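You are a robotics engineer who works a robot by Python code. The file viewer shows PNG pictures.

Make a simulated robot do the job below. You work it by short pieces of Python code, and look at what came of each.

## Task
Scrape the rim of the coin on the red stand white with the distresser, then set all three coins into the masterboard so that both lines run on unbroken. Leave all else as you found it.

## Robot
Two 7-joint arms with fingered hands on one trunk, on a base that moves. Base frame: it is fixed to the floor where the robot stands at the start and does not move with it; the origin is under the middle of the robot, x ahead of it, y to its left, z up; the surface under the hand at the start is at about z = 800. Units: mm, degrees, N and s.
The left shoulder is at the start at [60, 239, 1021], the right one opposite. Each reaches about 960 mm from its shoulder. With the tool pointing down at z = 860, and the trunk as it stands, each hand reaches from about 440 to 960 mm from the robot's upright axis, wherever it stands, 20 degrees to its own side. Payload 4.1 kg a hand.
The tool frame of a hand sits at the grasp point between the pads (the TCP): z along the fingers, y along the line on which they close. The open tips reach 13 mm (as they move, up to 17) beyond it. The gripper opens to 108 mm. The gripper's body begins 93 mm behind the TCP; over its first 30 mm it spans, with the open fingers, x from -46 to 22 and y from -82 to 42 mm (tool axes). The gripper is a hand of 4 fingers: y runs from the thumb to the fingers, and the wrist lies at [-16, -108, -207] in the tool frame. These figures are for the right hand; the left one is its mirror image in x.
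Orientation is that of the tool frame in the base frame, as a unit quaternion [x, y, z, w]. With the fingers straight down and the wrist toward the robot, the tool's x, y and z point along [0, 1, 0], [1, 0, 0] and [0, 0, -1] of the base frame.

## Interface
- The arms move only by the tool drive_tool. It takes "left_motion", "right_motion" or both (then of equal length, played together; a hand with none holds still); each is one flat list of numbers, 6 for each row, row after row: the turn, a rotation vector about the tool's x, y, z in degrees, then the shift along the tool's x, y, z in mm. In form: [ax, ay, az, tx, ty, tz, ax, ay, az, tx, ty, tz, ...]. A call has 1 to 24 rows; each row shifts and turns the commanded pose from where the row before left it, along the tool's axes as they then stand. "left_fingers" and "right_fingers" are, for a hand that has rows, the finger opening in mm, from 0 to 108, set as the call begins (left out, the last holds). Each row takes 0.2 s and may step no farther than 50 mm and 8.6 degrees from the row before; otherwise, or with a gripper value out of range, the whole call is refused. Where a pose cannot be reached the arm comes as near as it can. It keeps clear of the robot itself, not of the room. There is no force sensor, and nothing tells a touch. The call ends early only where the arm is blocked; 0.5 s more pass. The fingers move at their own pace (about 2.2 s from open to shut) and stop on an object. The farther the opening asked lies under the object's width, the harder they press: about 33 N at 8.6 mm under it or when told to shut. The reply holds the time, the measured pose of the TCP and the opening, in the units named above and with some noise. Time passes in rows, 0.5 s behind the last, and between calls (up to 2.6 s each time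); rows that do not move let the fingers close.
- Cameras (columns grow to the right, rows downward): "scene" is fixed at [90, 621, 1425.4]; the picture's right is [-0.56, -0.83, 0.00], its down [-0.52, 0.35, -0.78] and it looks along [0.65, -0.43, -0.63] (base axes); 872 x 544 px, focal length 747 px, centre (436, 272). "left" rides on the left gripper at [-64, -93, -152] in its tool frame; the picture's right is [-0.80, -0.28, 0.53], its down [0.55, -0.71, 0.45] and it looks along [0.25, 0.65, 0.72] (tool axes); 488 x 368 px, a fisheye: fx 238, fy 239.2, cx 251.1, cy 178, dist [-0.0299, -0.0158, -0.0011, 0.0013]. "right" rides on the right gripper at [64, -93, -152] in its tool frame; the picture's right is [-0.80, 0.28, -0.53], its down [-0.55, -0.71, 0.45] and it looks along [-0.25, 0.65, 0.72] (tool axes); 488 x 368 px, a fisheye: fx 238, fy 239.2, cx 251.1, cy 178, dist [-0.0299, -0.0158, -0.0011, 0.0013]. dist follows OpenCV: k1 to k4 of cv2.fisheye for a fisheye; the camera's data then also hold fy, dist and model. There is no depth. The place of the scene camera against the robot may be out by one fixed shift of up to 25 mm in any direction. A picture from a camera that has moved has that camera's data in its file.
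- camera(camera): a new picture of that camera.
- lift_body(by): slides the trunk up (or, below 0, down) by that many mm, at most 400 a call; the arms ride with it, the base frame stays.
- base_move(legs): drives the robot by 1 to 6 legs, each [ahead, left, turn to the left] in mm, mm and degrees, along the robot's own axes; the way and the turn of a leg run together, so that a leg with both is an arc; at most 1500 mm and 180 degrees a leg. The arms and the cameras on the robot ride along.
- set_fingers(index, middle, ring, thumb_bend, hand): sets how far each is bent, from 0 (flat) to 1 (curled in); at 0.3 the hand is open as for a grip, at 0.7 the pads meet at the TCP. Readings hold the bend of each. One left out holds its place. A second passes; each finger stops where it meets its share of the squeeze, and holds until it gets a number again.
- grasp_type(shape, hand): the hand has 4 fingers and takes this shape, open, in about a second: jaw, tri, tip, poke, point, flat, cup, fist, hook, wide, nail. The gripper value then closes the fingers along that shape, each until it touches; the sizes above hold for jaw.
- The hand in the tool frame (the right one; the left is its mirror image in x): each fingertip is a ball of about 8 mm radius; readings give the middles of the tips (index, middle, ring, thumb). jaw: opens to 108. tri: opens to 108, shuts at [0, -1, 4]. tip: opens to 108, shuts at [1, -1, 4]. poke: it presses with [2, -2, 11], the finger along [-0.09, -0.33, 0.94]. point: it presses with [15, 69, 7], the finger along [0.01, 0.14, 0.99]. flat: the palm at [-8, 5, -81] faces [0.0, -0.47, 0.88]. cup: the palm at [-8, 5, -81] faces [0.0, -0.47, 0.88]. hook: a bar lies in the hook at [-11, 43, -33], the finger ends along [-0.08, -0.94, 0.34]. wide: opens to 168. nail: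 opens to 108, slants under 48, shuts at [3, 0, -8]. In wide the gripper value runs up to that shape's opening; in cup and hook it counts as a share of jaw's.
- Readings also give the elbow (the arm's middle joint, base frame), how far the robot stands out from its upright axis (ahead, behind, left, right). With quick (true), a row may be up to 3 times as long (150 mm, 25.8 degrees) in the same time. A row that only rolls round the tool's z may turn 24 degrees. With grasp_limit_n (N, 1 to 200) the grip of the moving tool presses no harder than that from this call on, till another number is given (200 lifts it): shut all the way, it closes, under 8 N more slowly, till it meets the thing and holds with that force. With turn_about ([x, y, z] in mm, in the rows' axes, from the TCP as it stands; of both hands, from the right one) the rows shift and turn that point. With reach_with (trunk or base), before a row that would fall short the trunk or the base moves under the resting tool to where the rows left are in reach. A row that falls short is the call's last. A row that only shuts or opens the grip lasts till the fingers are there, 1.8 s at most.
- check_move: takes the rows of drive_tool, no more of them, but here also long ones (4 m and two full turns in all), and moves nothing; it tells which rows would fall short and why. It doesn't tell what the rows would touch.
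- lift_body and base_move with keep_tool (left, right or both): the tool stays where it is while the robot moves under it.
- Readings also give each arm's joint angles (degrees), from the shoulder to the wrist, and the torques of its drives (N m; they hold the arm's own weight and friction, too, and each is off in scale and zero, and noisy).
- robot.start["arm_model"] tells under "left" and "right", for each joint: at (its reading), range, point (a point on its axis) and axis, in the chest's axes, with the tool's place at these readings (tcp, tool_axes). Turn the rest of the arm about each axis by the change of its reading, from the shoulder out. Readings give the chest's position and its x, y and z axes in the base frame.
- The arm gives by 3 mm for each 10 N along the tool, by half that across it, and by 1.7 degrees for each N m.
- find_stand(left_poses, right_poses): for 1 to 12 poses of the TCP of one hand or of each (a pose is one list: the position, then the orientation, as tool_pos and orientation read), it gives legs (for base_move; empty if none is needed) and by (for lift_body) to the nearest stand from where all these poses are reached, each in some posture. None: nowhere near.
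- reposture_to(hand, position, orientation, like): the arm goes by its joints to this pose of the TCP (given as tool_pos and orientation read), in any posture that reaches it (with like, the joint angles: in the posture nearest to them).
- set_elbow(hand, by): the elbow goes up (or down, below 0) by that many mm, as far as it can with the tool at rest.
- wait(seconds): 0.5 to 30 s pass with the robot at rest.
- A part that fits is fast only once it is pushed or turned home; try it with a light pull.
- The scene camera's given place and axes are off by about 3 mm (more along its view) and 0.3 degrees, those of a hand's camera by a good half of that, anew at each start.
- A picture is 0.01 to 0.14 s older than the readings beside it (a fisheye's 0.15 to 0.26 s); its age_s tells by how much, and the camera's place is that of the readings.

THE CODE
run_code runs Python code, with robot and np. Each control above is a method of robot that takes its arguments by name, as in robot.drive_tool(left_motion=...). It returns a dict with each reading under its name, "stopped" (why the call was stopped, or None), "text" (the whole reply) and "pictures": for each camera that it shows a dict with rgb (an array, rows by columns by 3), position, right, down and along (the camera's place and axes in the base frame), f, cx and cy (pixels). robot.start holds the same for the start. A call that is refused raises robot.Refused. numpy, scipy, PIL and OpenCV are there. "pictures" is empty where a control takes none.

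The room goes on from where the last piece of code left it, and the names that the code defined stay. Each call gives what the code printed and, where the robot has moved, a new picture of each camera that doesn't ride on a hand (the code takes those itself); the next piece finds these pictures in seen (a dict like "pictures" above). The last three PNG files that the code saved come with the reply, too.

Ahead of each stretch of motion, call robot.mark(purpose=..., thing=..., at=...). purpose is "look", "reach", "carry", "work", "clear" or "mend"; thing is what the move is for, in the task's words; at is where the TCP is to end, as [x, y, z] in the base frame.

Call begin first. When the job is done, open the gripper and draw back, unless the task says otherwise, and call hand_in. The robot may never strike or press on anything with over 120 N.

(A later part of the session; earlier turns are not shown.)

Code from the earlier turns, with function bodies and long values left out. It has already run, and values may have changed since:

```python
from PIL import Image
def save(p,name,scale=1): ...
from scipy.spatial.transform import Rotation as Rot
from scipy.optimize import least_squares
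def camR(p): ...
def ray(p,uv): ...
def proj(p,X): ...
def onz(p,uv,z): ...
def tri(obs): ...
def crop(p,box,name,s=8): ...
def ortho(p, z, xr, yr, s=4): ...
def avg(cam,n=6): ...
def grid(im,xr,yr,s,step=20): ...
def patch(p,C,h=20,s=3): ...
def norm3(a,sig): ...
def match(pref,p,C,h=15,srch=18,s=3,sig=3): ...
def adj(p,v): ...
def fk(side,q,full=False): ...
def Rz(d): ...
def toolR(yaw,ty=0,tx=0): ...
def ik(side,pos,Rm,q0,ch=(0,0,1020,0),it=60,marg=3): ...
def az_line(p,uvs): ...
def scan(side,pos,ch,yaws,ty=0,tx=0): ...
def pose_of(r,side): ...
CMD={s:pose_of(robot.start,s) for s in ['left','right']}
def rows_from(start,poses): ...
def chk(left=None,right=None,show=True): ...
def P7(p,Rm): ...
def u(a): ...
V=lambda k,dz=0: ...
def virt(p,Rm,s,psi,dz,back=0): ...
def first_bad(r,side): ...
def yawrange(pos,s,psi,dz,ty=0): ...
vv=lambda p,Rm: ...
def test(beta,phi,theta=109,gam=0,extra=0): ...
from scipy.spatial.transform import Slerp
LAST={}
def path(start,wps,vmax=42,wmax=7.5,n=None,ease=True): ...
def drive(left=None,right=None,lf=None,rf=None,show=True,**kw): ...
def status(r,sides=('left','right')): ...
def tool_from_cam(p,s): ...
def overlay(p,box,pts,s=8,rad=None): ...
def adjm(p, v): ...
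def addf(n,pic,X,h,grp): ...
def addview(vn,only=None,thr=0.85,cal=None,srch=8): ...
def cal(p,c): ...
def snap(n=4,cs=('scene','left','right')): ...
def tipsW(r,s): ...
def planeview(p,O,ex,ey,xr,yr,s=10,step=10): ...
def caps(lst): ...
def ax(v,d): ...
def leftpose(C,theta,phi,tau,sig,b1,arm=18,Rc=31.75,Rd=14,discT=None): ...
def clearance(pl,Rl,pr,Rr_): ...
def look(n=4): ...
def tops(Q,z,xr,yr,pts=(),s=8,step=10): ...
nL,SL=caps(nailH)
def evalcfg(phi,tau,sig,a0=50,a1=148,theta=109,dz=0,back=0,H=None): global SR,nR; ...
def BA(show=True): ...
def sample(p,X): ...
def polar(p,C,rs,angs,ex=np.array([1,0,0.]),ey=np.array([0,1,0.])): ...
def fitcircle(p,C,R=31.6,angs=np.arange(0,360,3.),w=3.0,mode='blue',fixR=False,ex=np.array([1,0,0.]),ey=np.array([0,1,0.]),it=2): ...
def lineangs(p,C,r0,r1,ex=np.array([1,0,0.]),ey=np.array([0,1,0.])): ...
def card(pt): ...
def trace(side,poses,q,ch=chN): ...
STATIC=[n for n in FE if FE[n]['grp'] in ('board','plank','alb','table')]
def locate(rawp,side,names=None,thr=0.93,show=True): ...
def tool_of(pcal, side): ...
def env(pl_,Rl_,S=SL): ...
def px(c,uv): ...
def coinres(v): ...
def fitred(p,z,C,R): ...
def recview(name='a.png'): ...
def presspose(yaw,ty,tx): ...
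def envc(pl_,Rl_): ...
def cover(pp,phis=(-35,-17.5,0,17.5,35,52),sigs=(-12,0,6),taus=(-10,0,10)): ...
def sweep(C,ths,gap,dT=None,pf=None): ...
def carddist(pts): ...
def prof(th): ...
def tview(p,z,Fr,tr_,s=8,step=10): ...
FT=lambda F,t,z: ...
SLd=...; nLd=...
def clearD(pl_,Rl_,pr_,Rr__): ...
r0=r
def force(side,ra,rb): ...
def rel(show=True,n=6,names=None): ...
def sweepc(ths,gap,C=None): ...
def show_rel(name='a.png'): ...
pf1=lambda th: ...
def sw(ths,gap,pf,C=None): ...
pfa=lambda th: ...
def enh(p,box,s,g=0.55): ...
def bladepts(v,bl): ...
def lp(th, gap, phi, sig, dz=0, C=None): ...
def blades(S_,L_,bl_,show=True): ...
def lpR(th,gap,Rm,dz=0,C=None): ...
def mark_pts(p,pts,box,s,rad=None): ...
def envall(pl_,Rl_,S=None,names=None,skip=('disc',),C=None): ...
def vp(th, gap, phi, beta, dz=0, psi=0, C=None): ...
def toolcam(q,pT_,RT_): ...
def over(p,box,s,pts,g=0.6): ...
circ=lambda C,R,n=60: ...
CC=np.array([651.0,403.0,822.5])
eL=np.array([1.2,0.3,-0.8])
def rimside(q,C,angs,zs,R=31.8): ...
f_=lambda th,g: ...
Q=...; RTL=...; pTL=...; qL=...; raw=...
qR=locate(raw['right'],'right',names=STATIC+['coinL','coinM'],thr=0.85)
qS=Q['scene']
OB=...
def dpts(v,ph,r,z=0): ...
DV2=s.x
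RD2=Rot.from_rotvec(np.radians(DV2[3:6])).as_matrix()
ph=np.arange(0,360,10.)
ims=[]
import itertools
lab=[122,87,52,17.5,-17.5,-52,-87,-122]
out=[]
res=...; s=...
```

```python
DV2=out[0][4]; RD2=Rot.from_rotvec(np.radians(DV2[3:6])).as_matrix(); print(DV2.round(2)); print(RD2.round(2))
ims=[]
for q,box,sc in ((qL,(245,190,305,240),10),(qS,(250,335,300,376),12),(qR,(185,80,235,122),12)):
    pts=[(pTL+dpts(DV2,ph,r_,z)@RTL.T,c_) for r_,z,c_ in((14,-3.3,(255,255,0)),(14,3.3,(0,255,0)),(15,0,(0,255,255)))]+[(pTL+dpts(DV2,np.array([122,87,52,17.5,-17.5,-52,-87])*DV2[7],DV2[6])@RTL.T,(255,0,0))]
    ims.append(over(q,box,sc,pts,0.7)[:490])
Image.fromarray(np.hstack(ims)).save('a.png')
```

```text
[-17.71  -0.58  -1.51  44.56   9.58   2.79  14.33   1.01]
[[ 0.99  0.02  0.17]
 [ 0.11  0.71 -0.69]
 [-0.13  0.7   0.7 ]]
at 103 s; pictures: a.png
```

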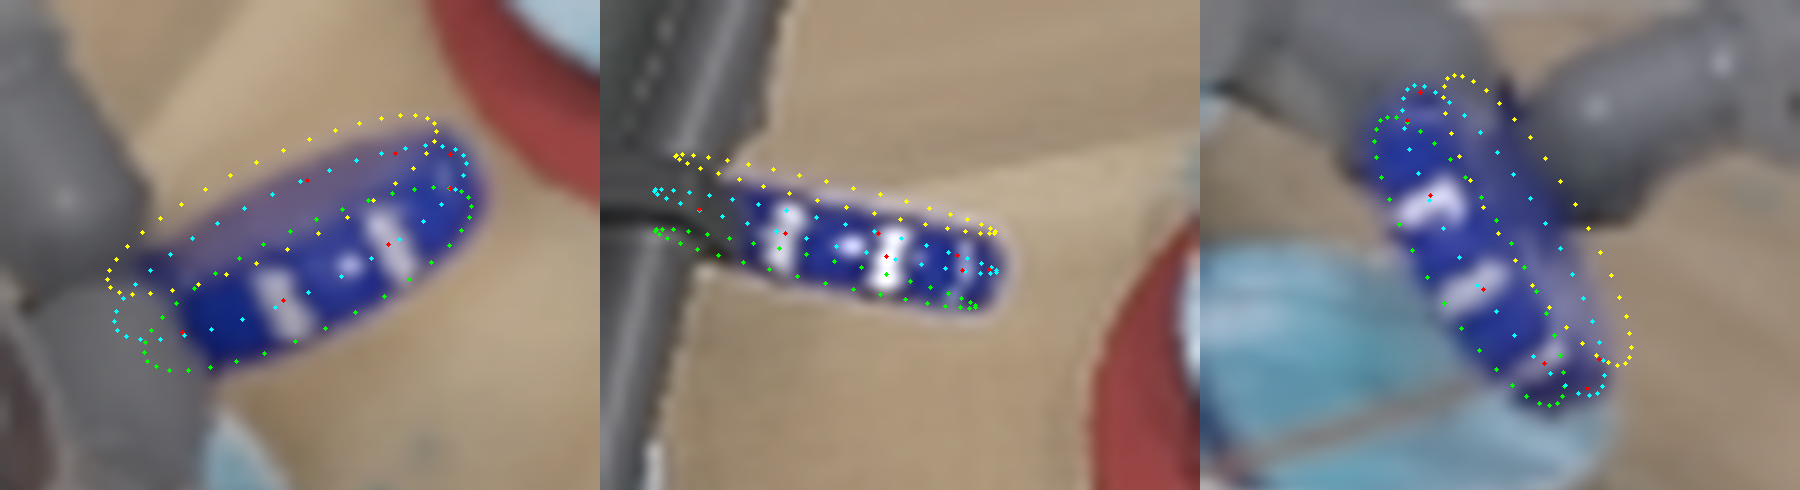

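```python
def setD(v):
    global DV2,RD2,SLd,nLd
    DV2=np.array(v,float); RD2=Rot.from_rotvec(np.radians(DV2[3:6])).as_matrix()
    pts=[DV2[:3]+RD2@(13*u(a)) for a in range(0,360,20)]+[DV2[:3]]; tb=[DV2[:3]+RD2@([29,0,0]+5*u(a)) for a in range(0,360,45)]
    SLd=np.vstack([SL,[[*p,3] for p in pts],[[*p,3] for p in tb]]); nLd=list(nL)+['disc']*len(pts)+['tab']*len(tb)
setD(DV2)
def npose(th,gap,notch=17.5,eps=8,lean=0,psi=0,C=None,rb=14.3):
    # disc upright (lean = degrees off upright), the notch points at the rim, eps degrees downward
    C=CC if C is None else C; n=u(th+psi); dn=np.array([0,0,-1.])
    a=np.radians(notch+eps); xd=n*np.cos(a)-dn*np.sin(a); yd=n*np.sin(a)+dn*np.cos(a)
    Rdisc=np.stack([xd,yd,np.cross(xd,yd)],1); Rdisc=ax(n,-lean)@Rdisc
    Rm=Rdisc@RD2.T; pt=dpts(DV2,np.array([notch]),rb)[0]
    return C+(31.8+gap)*u(th)-Rm@pt-eL,Rm
CC=np.array([653.0,402.5,822.5]); eL=np.array([0.3,0,-0.5])
pRa,RRa=pose_of(LAST['r'],'right'); q0=np.array(LAST['r']['left_joint angles']); ch=(*LAST['r']['chest position'],12.1)
print(npose(0,0)[1].round(2),npose(0,0,lean=10)[1].round(2))
for notch in (17.5,52):
  for lean in (0,10):
    for th in (-30,-10,10,30,50,70,90,110,130,150):
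        P=path(CMD['left'],[npose(th,0,notch,8,lean)]); q=q0.copy()
        for p in P: q,e,pts=ik('left',p[0],p[1],q,ch)
        print(notch,lean,th,envall(*P[-1]),clearD(*P[-1],pRa,RRa),round(e,1),q.round(),pts[3].round())
```

```text
[[ 0.9   0.4   0.18]
 [ 0.17 -0.69  0.7 ]
 [ 0.41 -0.6  -0.69]] [[ 0.9   0.4   0.18]
 [ 0.24 -0.79  0.57]
 [ 0.37 -0.47 -0.8 ]]
17.5 0 -30 (np.float64(2.5), 'plank', 'disc') (-2, 'palm', 'palm') 0.1 [ 70.  38. -55. 103.  62. -89. -48.] [392. 590. 949.]
17.5 0 -10 (np.float64(2.5), 'plank', 'disc') (19, 'disc', 'index') 0.1 [ 73.  36. -57.  98.  58. -93. -31.] [403. 575. 957.]
17.5 0 10 (np.float64(2.5), 'plank', 'disc') (18, 'disc', 'index') 0.2 [ 74.  34. -59.  92.  57. -98. -15.] [412. 562. 964.]
17.5 0 30 (np.float64(2.5), 'plank', 'disc') (19, 'disc', 'index') 0.0 [  76.   33.  -59.   87.   57. -104.    0.] [418. 552. 969.]
17.5 0 50 (np.float64(2.5), 'plank', 'disc') (19, 'disc', 'index') 0.0 [  76.   32.  -59.   82.   58. -111.   15.] [421. 546. 972.]
17.5 0 70 (np.float64(2.5), 'plank', 'disc') (21, 'disc', 'index') 0.0 [  81.   35.  -65.   79.   68. -112.   35.] [ 420.  554. 1002.]
17.5 0 90 (np.float64(-3.6), 'coinM', 'indexP') (22, 'disc', 'index') 0.0 [  85.   38.  -72.   78.   81. -112.   54.] [ 415.  564. 1032.]
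17.5 0 110 (np.float64(-4.4), 'coinM', 'indexP') (24, 'disc', 'index') 0.0 [  87.   41.  -76.   79.   92. -112.   74.] [ 407.  576. 1051.]
17.5 0 130 (np.float64(2.5), 'plank', 'disc') (26, 'disc', 'index') 0.3 [  87.   44.  -76.   81.  101. -112.   95.] [ 396.  593. 1058.]
17.5 0 150 (np.float64(1.8), 'frame', 'index') (20, 'thumb', 'thumb') 0.1 [  84.   47.  -71.   85.  108. -112.  118.] [ 383.  613. 1048.]
17.5 10 -30 (np.float64(2.7), 'plank', 'disc') (7, 'palm', 'palm') 0.1 [ 69.  38. -49.  99.  71. -88. -51.] [388. 594. 942.]
17.5 10 -10 (np.float64(2.7), 'plank', 'disc') (19, 'disc', 'index') 0.1 [ 70.  37. -51.  97.  64. -90. -32.] [393. 588. 947.]
17.5 10 10 (np.float64(2.7), 'plank', 'disc') (18, 'disc', 'index') 0.2 [ 71.  37. -53.  95.  60. -94. -15.] [397. 584. 951.]
17.5 10 30 (np.float64(2.7), 'plank', 'disc') (19, 'disc', 'index') 0.0 [ 72.  36. -54.  92.  57. -99.   2.] [400. 580. 955.]
17.5 10 50 (np.float64(2.7), 'plank', 'disc') (19, 'disc', 'index') 0.0 [  72.   36.  -54.   90.   56. -106.   19.] [402. 577. 956.]
17.5 10 70 (np.float64(2.7), 'plank', 'disc') (21, 'disc', 'index') 0.0 [  73.   37.  -55.   89.   59. -112.   38.] [402. 580. 964.]
17.5 10 90 (np.float64(-1.1), 'coinM', 'index') (22, 'disc', 'index') 0.0 [  79.   41.  -64.   89.   71. -112.   61.] [ 398.  593. 1005.]
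17.5 10 110 (np.float64(2.7), 'plank', 'disc') (24, 'disc', 'index') 0.0 [  83.   44.  -71.   90.   83. -112.   82.] [ 393.  600. 1036.]
17.5 10 130 (np.float64(2.7), 'plank', 'disc') (26, 'disc', 'index') 0.2 [  86.   46.  -74.   91.   93. -112.  103.] [ 388.  606. 1053.]
17.5 10 150 (np.float64(2.7), 'plank', 'disc') (15, 'thumb', 'thumb') 0.1 [  86.   47.  -72.   92.  102. -112.  125.] [ 383.  612. 1056.]
52 0 -30 (np.float64(2.7), 'plank', 'disc') (-29, 'palm', 'palm') 0.2 [ 51.  45. -50. 120.  31. -62. -37.] [306. 649. 862.]
52 0 -10 (np.float64(2.7), 'plank', 'disc') (-32, 'palm', 'palm') 0.3 [ 57.  42. -58. 117.  19. -76. -16.] [338. 629. 881.]
52 0 10 (np.float64(2.7), 'plank', 'disc') (-45, 'wrist', 'wrist') 0.3 [ 64.  39. -65. 111.  16. -92.   1.] [371. 602. 907.]
52 0 30 (np.float64(2.7), 'plank', 'disc') (-36, 'wrist', 'wrist') 0.3 [  70.   35.  -70.  104.   20. -106.   15.] [399. 572. 931.]
52 0 50 (np.float64(2.7), 'plank', 'disc') (-2, 'wrist', 'palm') 0.0 [  83.   34.  -84.   96.   40. -112.   37.] [ 424.  546. 1006.]
52 0 70 (np.float64(2.7), 'plank', 'disc') (5, 'thumb', 'index') 0.0 [  95.   30.  -99.   87.   64. -112.   55.] [ 439.  503. 1071.]
52 0 90 (np.float64(2.7), 'plank', 'disc') (5, 'thumb', 'index') 0.0 [ 101.   25. -109.   75.   86. -112.   65.] [ 447.  459. 1098.]
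52 0 110 (np.float64(2.7), 'plank', 'disc') (6, 'thumb', 'index') 0.1 [ 105.   18. -121.   62.  108. -112.   70.] [ 452.  414. 1107.]
52 0 130 (np.float64(2.7), 'plank', 'disc') (5, 'thumb', 'index') 2.8 [ 108.    9. -144.   47.  138. -112.   71.] [ 455.  362. 1099.]
52 0 150 (np.float64(2.7), 'plank', 'disc') (2, 'thumb', 'index') 21.4 [ 110.   14. -144.   51.  153. -112.   86.] [ 450.  386. 1123.]
52 10 -30 (np.float64(2.9), 'plank', 'disc') (-27, 'palm', 'palm') 0.2 [ 49.  45. -44. 119.  41. -61. -38.] [302. 651. 858.]
52 10 -10 (np.float64(2.9), 'plank', 'disc') (-19, 'palm', 'palm') 0.3 [ 54.  43. -52. 117.  24. -72. -15.] [325. 635. 869.]
52 10 10 (np.float64(2.9), 'plank', 'disc') (-22, 'wrist', 'wrist') 0.3 [ 60.  40. -59. 113.  18. -87.   4.] [355. 615. 891.]
52 10 30 (np.float64(2.9), 'plank', 'disc') (-33, 'wrist', 'wrist') 0.0 [  66.   37.  -65.  107.   18. -102.   19.] [383. 589. 914.]
52 10 50 (np.float64(2.9), 'plank', 'disc') (-13, 'wrist', 'wrist') 0.1 [  77.   36.  -76.  101.   32. -112.   39.] [409. 568. 973.]
52 10 70 (np.float64(2.9), 'plank', 'disc') (3, 'thumb', 'index') 0.0 [  93.   34.  -95.   94.   59. -112.   63.] [ 429.  532. 1065.]
52 10 90 (np.float64(2.9), 'plank', 'disc') (3, 'thumb', 'index') 0.0 [ 101.   29. -105.   84.   80. -112.   76.] [ 438.  488. 1104.]
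52 10 110 (np.float64(2.9), 'plank', 'disc') (2, 'thumb', 'index') 0.0 [ 105.   24. -115.   72.  101. -112.   84.] [ 445.  445. 1121.]
52 10 130 (np.float64(2.9), 'plank', 'disc') (0, 'thumb', 'index') 0.2 [ 109.   17. -129.   59.  125. -112.   88.] [ 449.  399. 1123.]
52 10 150 (np.float64(2.9), 'plank', 'disc') (-2, 'thumb', 'index') 9.8 [ 111.   12. -144.   52.  150. -112.   94.] [ 449.  374. 1126.]
at 103 s; pictures: none, as the robot has not moved
```

```python
g_=lambda th,gap,dz=0:(lambda p:(p[0]+[0,0,dz],p[1]))(npose(th,gap,17.5,8,4))
tgt=g_(50,5)
p0,R0_=CMD['left']; Rmid=Slerp([0,1],Rot.from_matrix([R0_,tgt[1]]))
wps=[((p0+tgt[0])/2+[2,0,10],Rmid(0.65).as_matrix()),(tgt[0]+[1,1,9],Rmid(0.97).as_matrix()),tgt]
P=path(CMD['left'],wps,vmax=15)
print([envall(*p) for p in P],[clearD(*p,pRa,RRa)[0] for p in P])
c=chk(left=P)
if not c.get('left hand would fall short'):
    robot.mark(purpose='work',thing='rim of the coin on the red stand, scraped with the distresser',at=tgt[0].round().tolist())
    rf_=r=drive(left=P)
    raw,Q,qL,pTL,RTL,Cn=rel(n=12)
    save(raw['left'],'a.png',2.5)
    crop(raw['scene'],(235,300,375,410),'b.png',8)
    crop(raw['right'],(200,90,300,190),'c.png',10)
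```

```text
[(np.float64(33.1), 'coinM', 'disc'), (np.float64(31.8), 'coinM', 'disc'), (np.float64(29.9), 'coinM', 'disc'), (np.float64(27.9), 'coinM', 'disc'), (np.float64(26.1), 'coinM', 'disc'), (np.float64(24.2), 'coinM', 'disc'), (np.float64(17.0), 'plank', 'disc'), (np.float64(7.9), 'plank', 'disc'), (np.float64(2.6), 'plank', 'disc')] [46, 44, 42, 38, 35, 31, 27, 25, 24]
every row is in reach
left fingertips at the last pose, as now bent (base frame): [[703.0, 450.0, 828.0], [720.0, 430.0, 881.0], [729.0, 440.0, 895.0], [689.0, 453.0, 840.0]]
t 105.3 stopped None chest [39.0, 136.7, 1008.9]
left [693.6 457.  830.1] err [ 0.8  0.2 -0.5] rot [ 0.32 -0.1   0.02] w 0.1 tips [[-2.9, 9.6, -7.3], [9.0, -1.4, -62.5], [27.3, -3.7, -70.5], [-1.8, -9.2, -8.7]] bend [0.73, 1.0, 1.0, 0.27] 
   q [78.8, 36.4, -64.7, 85.5, 62.8, -103.5, 20.2] tau [27.35, 8.73, 12.04, 0.68, -1.34, -0.33, 0.1]
left n 9 rms 0.33 corr [-0.19  0.87  0.37 -0.23  0.23  0.03]
coin [652.5 401.7 823.5] e 0.26 96 disc [683.6 441.  826. ] gap 4.0 az 51.6 tool err [ 0.5  0.5 -1.1] {'navy': [-113.9, -19.0, 142.9], 'orange': [53.6]}
at 105 s; pictures: scene, a.png, b.png, c.png
```

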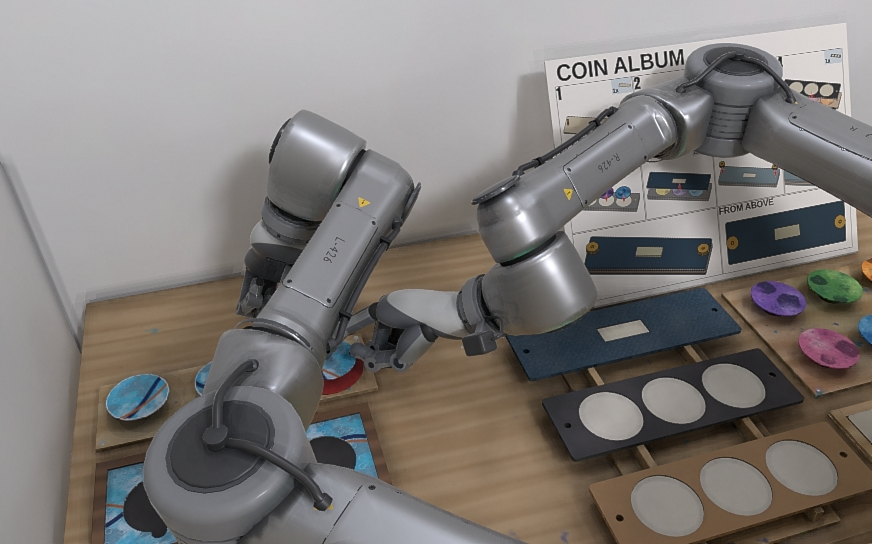

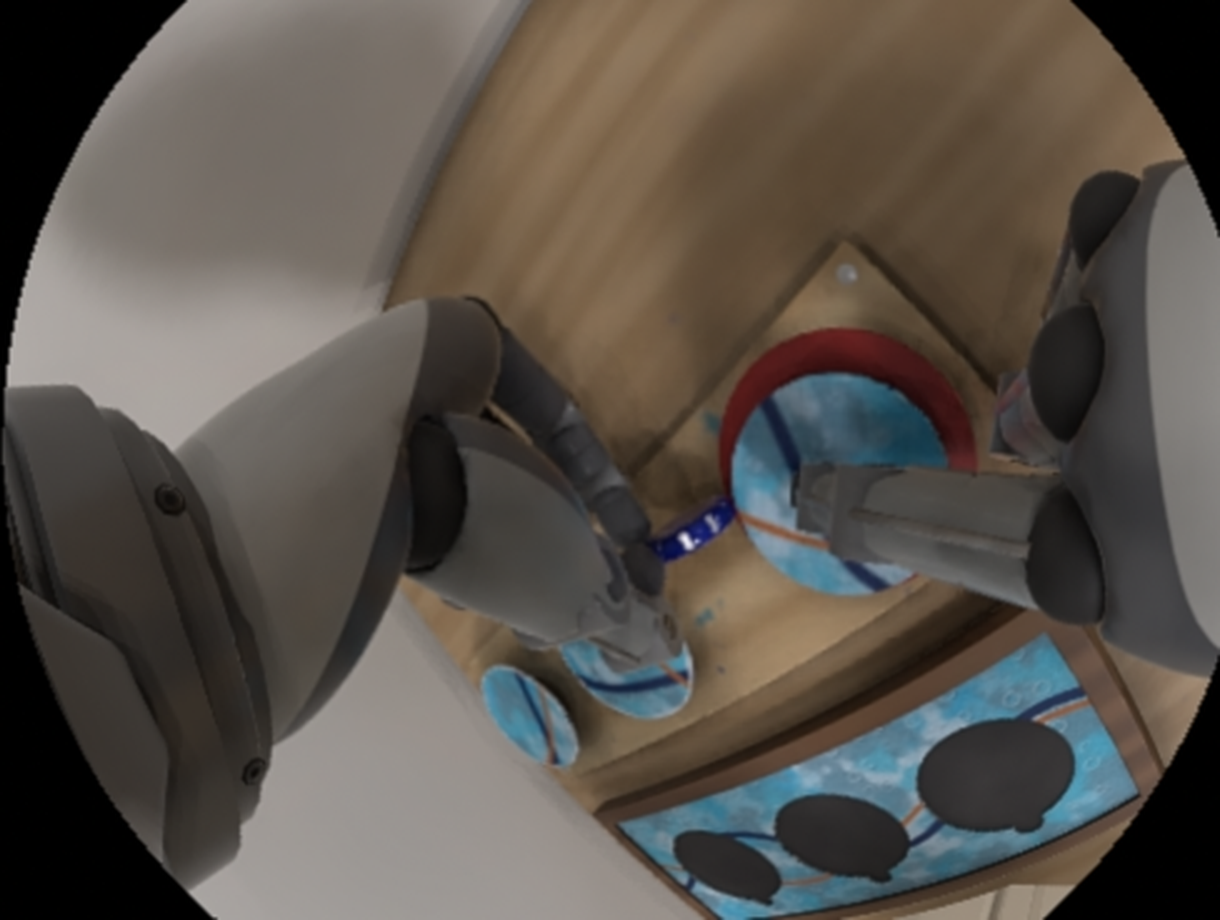

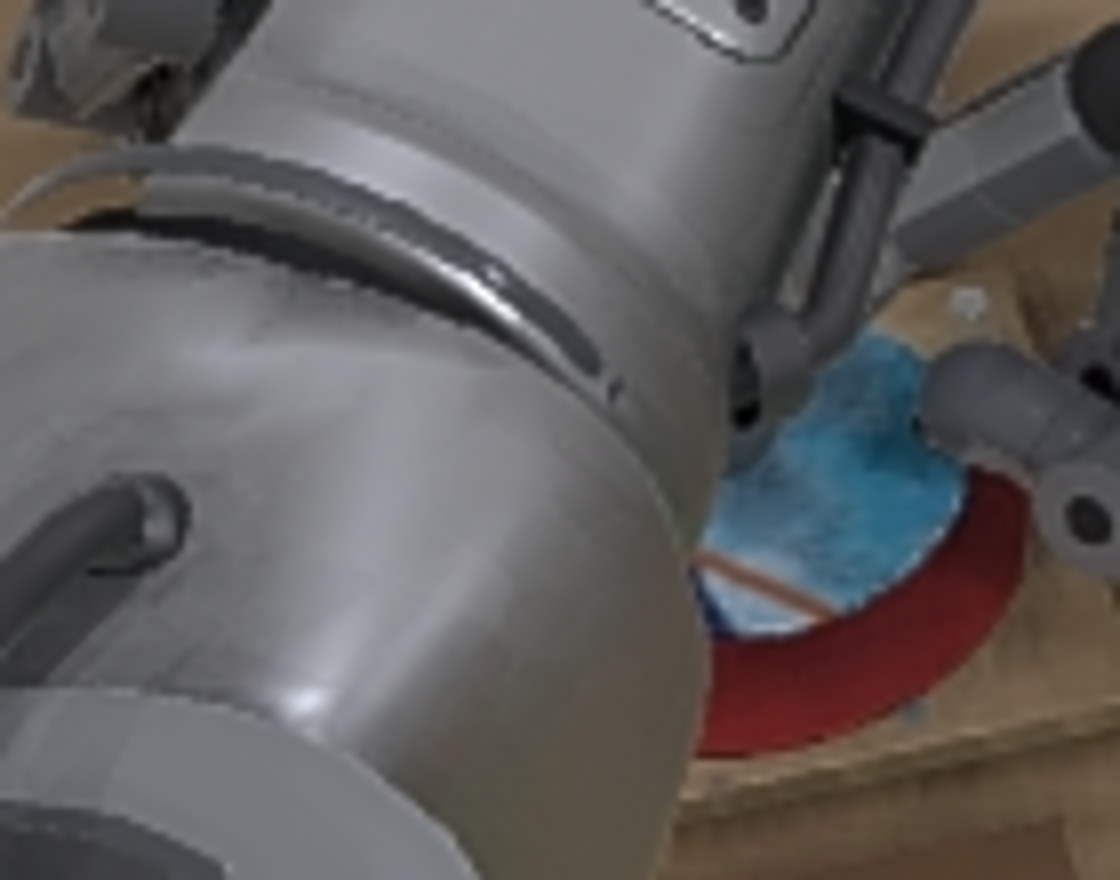

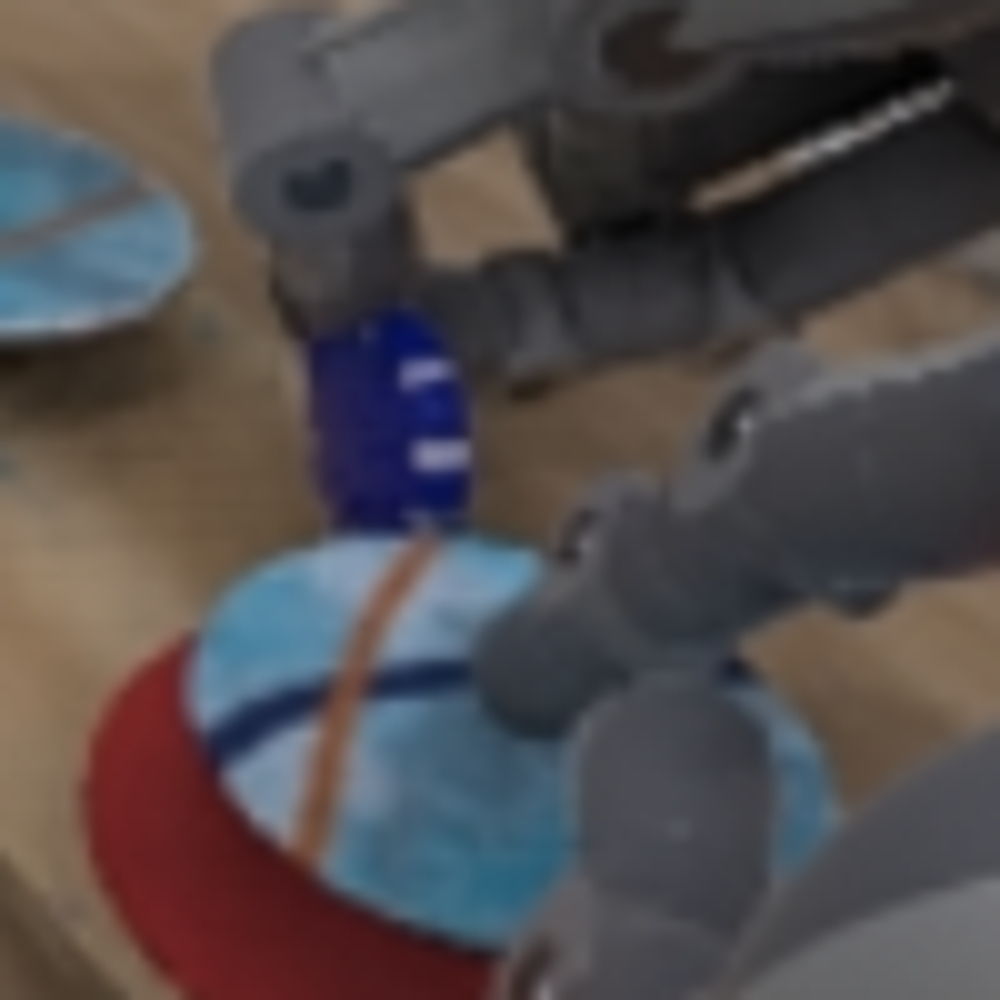

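```python
qR=locate(raw['right'],'right',names=STATIC+['coinL','coinM'],thr=0.85)
Image.fromarray(enh(raw['left'],(250,185,310,235),18,0.6)).save('a.png')
Image.fromarray(enh(raw['right'],(222,112,262,152),24,0.6)).save('b.png')
```

```text
right n 14 rms 0.22 corr [ 1.5   0.4   0.67 -0.11  0.1  -0.03]
at 105 s; pictures: a.png, b.png
```

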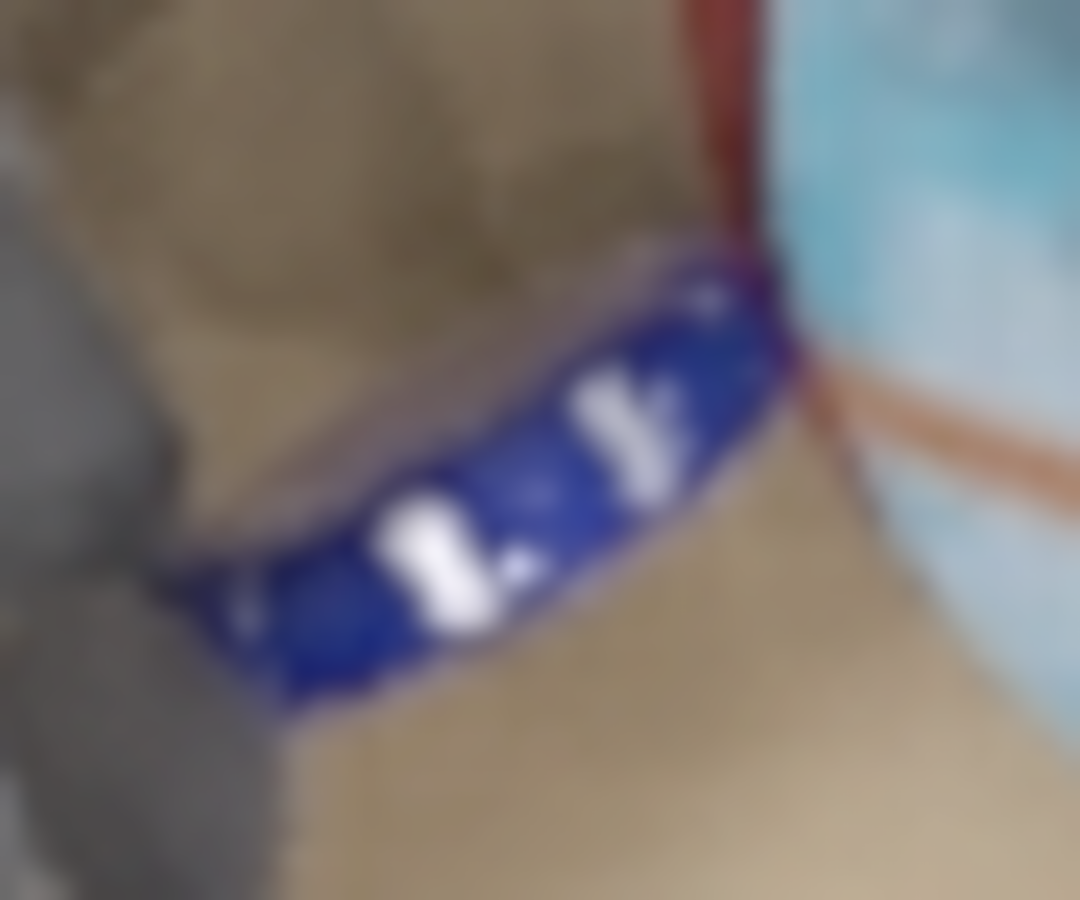

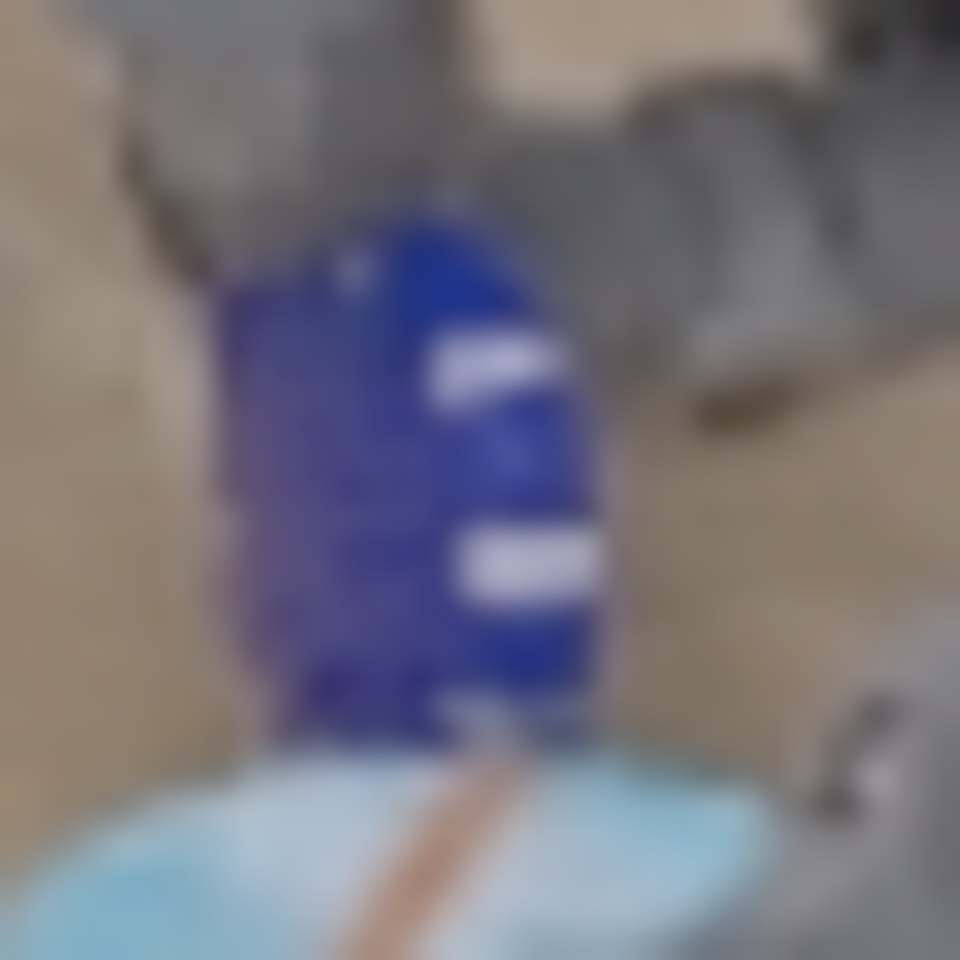

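```python
def fitD(OB,v0,rb=14.3):
    def res(v):
        o_=[((proj(q,pTL+dpts(v,np.array(ph),rb)@RTL.T)-o)/np.array(w)[:,None]).ravel() for q,ph,o,w in OB]
        return np.r_[np.concatenate(o_),(v[3:6]-v0[3:6])/8,(v[:3]-v0[:3])/3]
    s=least_squares(res,np.array(v0[:6])); print(s.x.round(1),s.fun.round(1)); return s.x
v=fitD([(qL,[122,87,52,17.5],np.array([(245,615),(440,563),(627,438),(720,320)])/18+[250,185]-0.5,[1,.3,.3,1.2]),
        (qR,[87,52,17.5],np.array([(495,365),(530,565),(515,712)])/24+[222,112]-0.5,[.4,.3,.7])],DV2)
setD(v)
Xn=pTL+dpts(DV2,np.array([52,17.5,-17.5]),14.3)@RTL.T; print(Xn.round(1),np.linalg.norm((Xn-Cn)[:,:2],axis=1).round(1)-31.8)
print('disc normal',(RTL@RD2[:,2]).round(2),'centre',(pTL+RTL@DV2[:3]).round(1))
print(fitcircle(qR,(*CC[:2],823.5),R=31.85,fixR=True,angs=np.arange(20,200,2.)),Cn)
```

```text
[-19.8   1.2  -4.3  40.2   7.3   0.6] [ 0.7  0.9  0.   0.  -1.4  1.5 -0.1  0.6  1.4  1.6  0.6  0.8  0.5  1.8
 -0.5 -0.3 -0.3 -0.7  0.6 -0.9]
[[678.6 429.  830. ]
 [678.9 427.3 821.7]
 [682.3 429.6 814.2]] [6.  5.  9.1]
disc normal [-0.77  0.62 -0.15] centre [687.5 438.5 824.1]
(array([652.17904597, 401.86461902, 823.5       ]), 31.85, np.float64(0.42108274627404185), np.int64(87)) [652.47352922 401.73197011 823.5       ]
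at 105 s; pictures: none, as the robot has not moved
```

```python
CC=np.array([652.4,401.8,822.5]); eL=np.array([0.5,0.5,-1.1])
g_=lambda th,gap,dz=0:(lambda p:(p[0]+[0,0,dz],p[1]))(npose(th,gap,17.5,8,5))
P=[g_(50,3),g_(50,1),g_(49,-0.6)]+[g_(t,-0.6) for t in (43,35,27,19,11,5)]
rows=np.array(rows_from(CMD['left'],P)).reshape(-1,6); print(np.linalg.norm(rows[:,:3],axis=1).round(1),np.linalg.norm(rows[:,3:],axis=1).round(1))
pRa,RRa=pose_of(LAST['r'],'right')
print([envall(*p) for p in P],[clearD(*p,pRa,RRa)[0] for p in P])
c=chk(left=P)
if not c.get('left hand would fall short'):
    r=drive(left=P); print(force('left',rf_,r),force('right',r0,r))
    raw,Q,qL,pTL,RTL,Cn=rel(n=12)
    Image.fromarray(enh(raw['left'],(240,140,390,260),8,0.7)).save('a.png')
    crop(raw['scene'],(235,300,375,410),'b.png',8)
    crop(raw['right'],(200,90,300,190),'c.png',10)
```

```text
[4.4 0.  1.  6.  8.  8.  8.  8.  6. ] [3.2 2.  1.9 6.7 8.9 8.9 8.9 8.9 6.7]
[(np.float64(3.2), 'plank', 'disc'), (np.float64(3.2), 'plank', 'disc'), (np.float64(3.2), 'plank', 'disc'), (np.float64(3.2), 'plank', 'disc'), (np.float64(3.2), 'plank', 'disc'), (np.float64(3.2), 'plank', 'disc'), (np.float64(3.2), 'plank', 'disc'), (np.float64(3.2), 'plank', 'disc'), (np.float64(3.2), 'plank', 'disc')] [21, 19, 17, 17, 17, 17, 17, 17, 17]
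every row is in reach
left fingertips at the last pose, as now bent (base frame): [[716.0, 403.0, 829.0], [716.0, 373.0, 879.0], [730.0, 373.0, 893.0], [709.0, 414.0, 841.0]]
t 107.5 stopped None chest [40.0, 136.6, 1013.7]
left [716.2 416.  830.5] err [ 1.5  2.1 -0.4] rot [ 0.34 -0.    0.3 ] w 0.0 tips [[-3.1, 8.3, -6.8], [9.0, -1.4, -62.5], [27.3, -3.7, -70.5], [-2.1, -8.2, -8.4]] bend [0.73, 1.0, 1.0, 0.25] 
   q [80.3, 38.2, -69.1, 94.1, 64.1, -89.6, -15.5] tau [25.84, 5.87, 11.69, 1.04, -0.35, 0.04, 0.34]
[-1.9 -3.  -2.7] [  2.5  -1.7 -17.2]
left n 5 rms 0.45 corr [-1.75 -2.33  1.01 -0.81  0.54 -1.92]
coin [652.4 401.5 823.5] e 0.18 98 disc [696.4 413.1 827.6] gap -0.63 az 14.7 tool err [-0.   4.1 -0.1] {'navy': [-116.5, -19.5, 142.0], 'orange': [53.2, 168.6]}
at 107 s; pictures: scene, a.png, b.png, c.png
```

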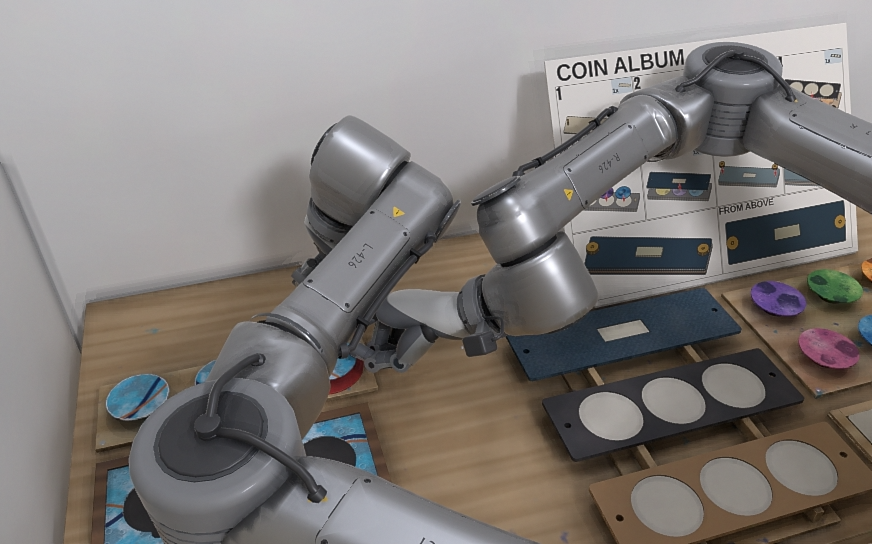

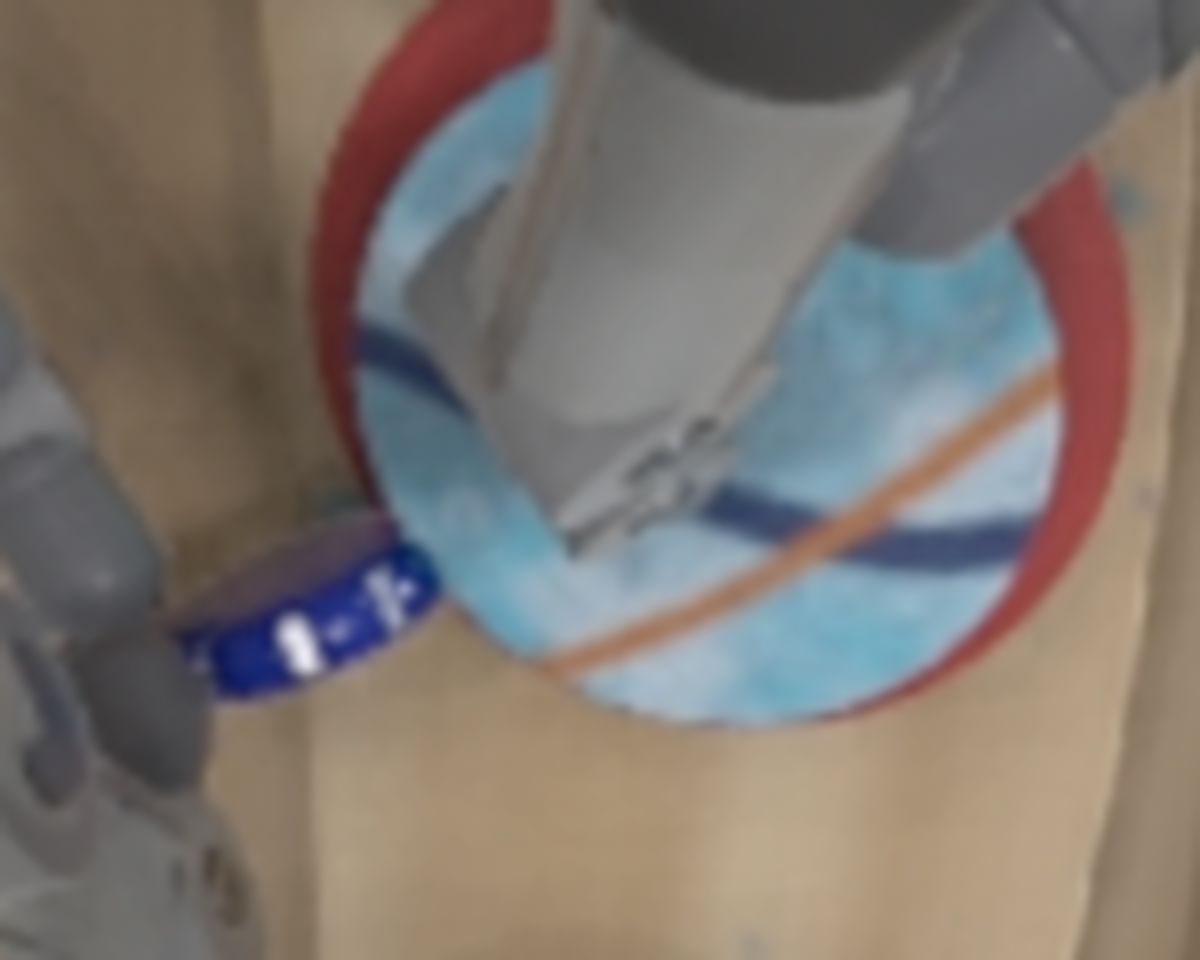

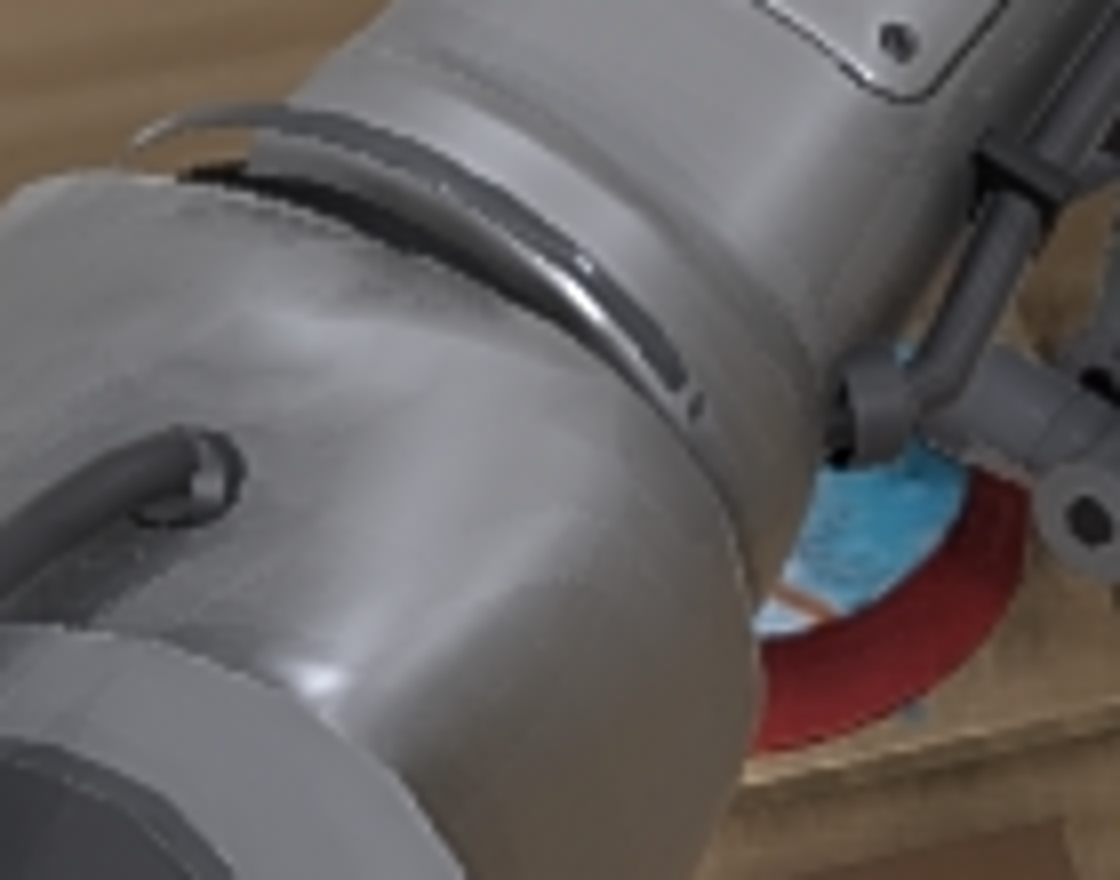

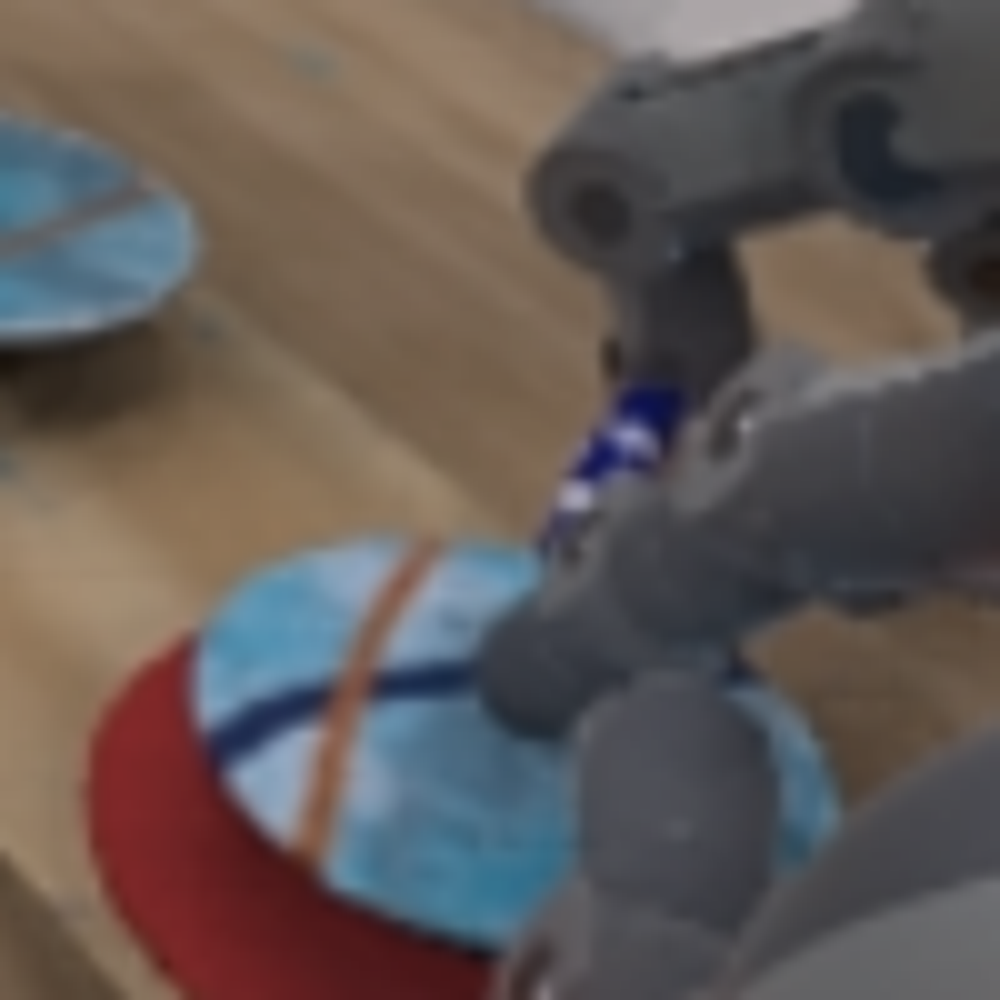

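```python
qR=locate(raw['right'],'right',names=STATIC+['coinL','coinM'],thr=0.85)
Image.fromarray(enh(raw['left'],(250,185,310,235),18,0.6)).save('a.png')
Image.fromarray(enh(raw['right'],(240,115,280,155),24,0.6)).save('b.png')
save(raw['left'],'c.png',2.5)
```

```text
right n 14 rms 0.23 corr [ 1.52  0.41  0.33 -0.16  0.08 -0.02]
at 107 s; pictures: a.png, b.png, c.png
```

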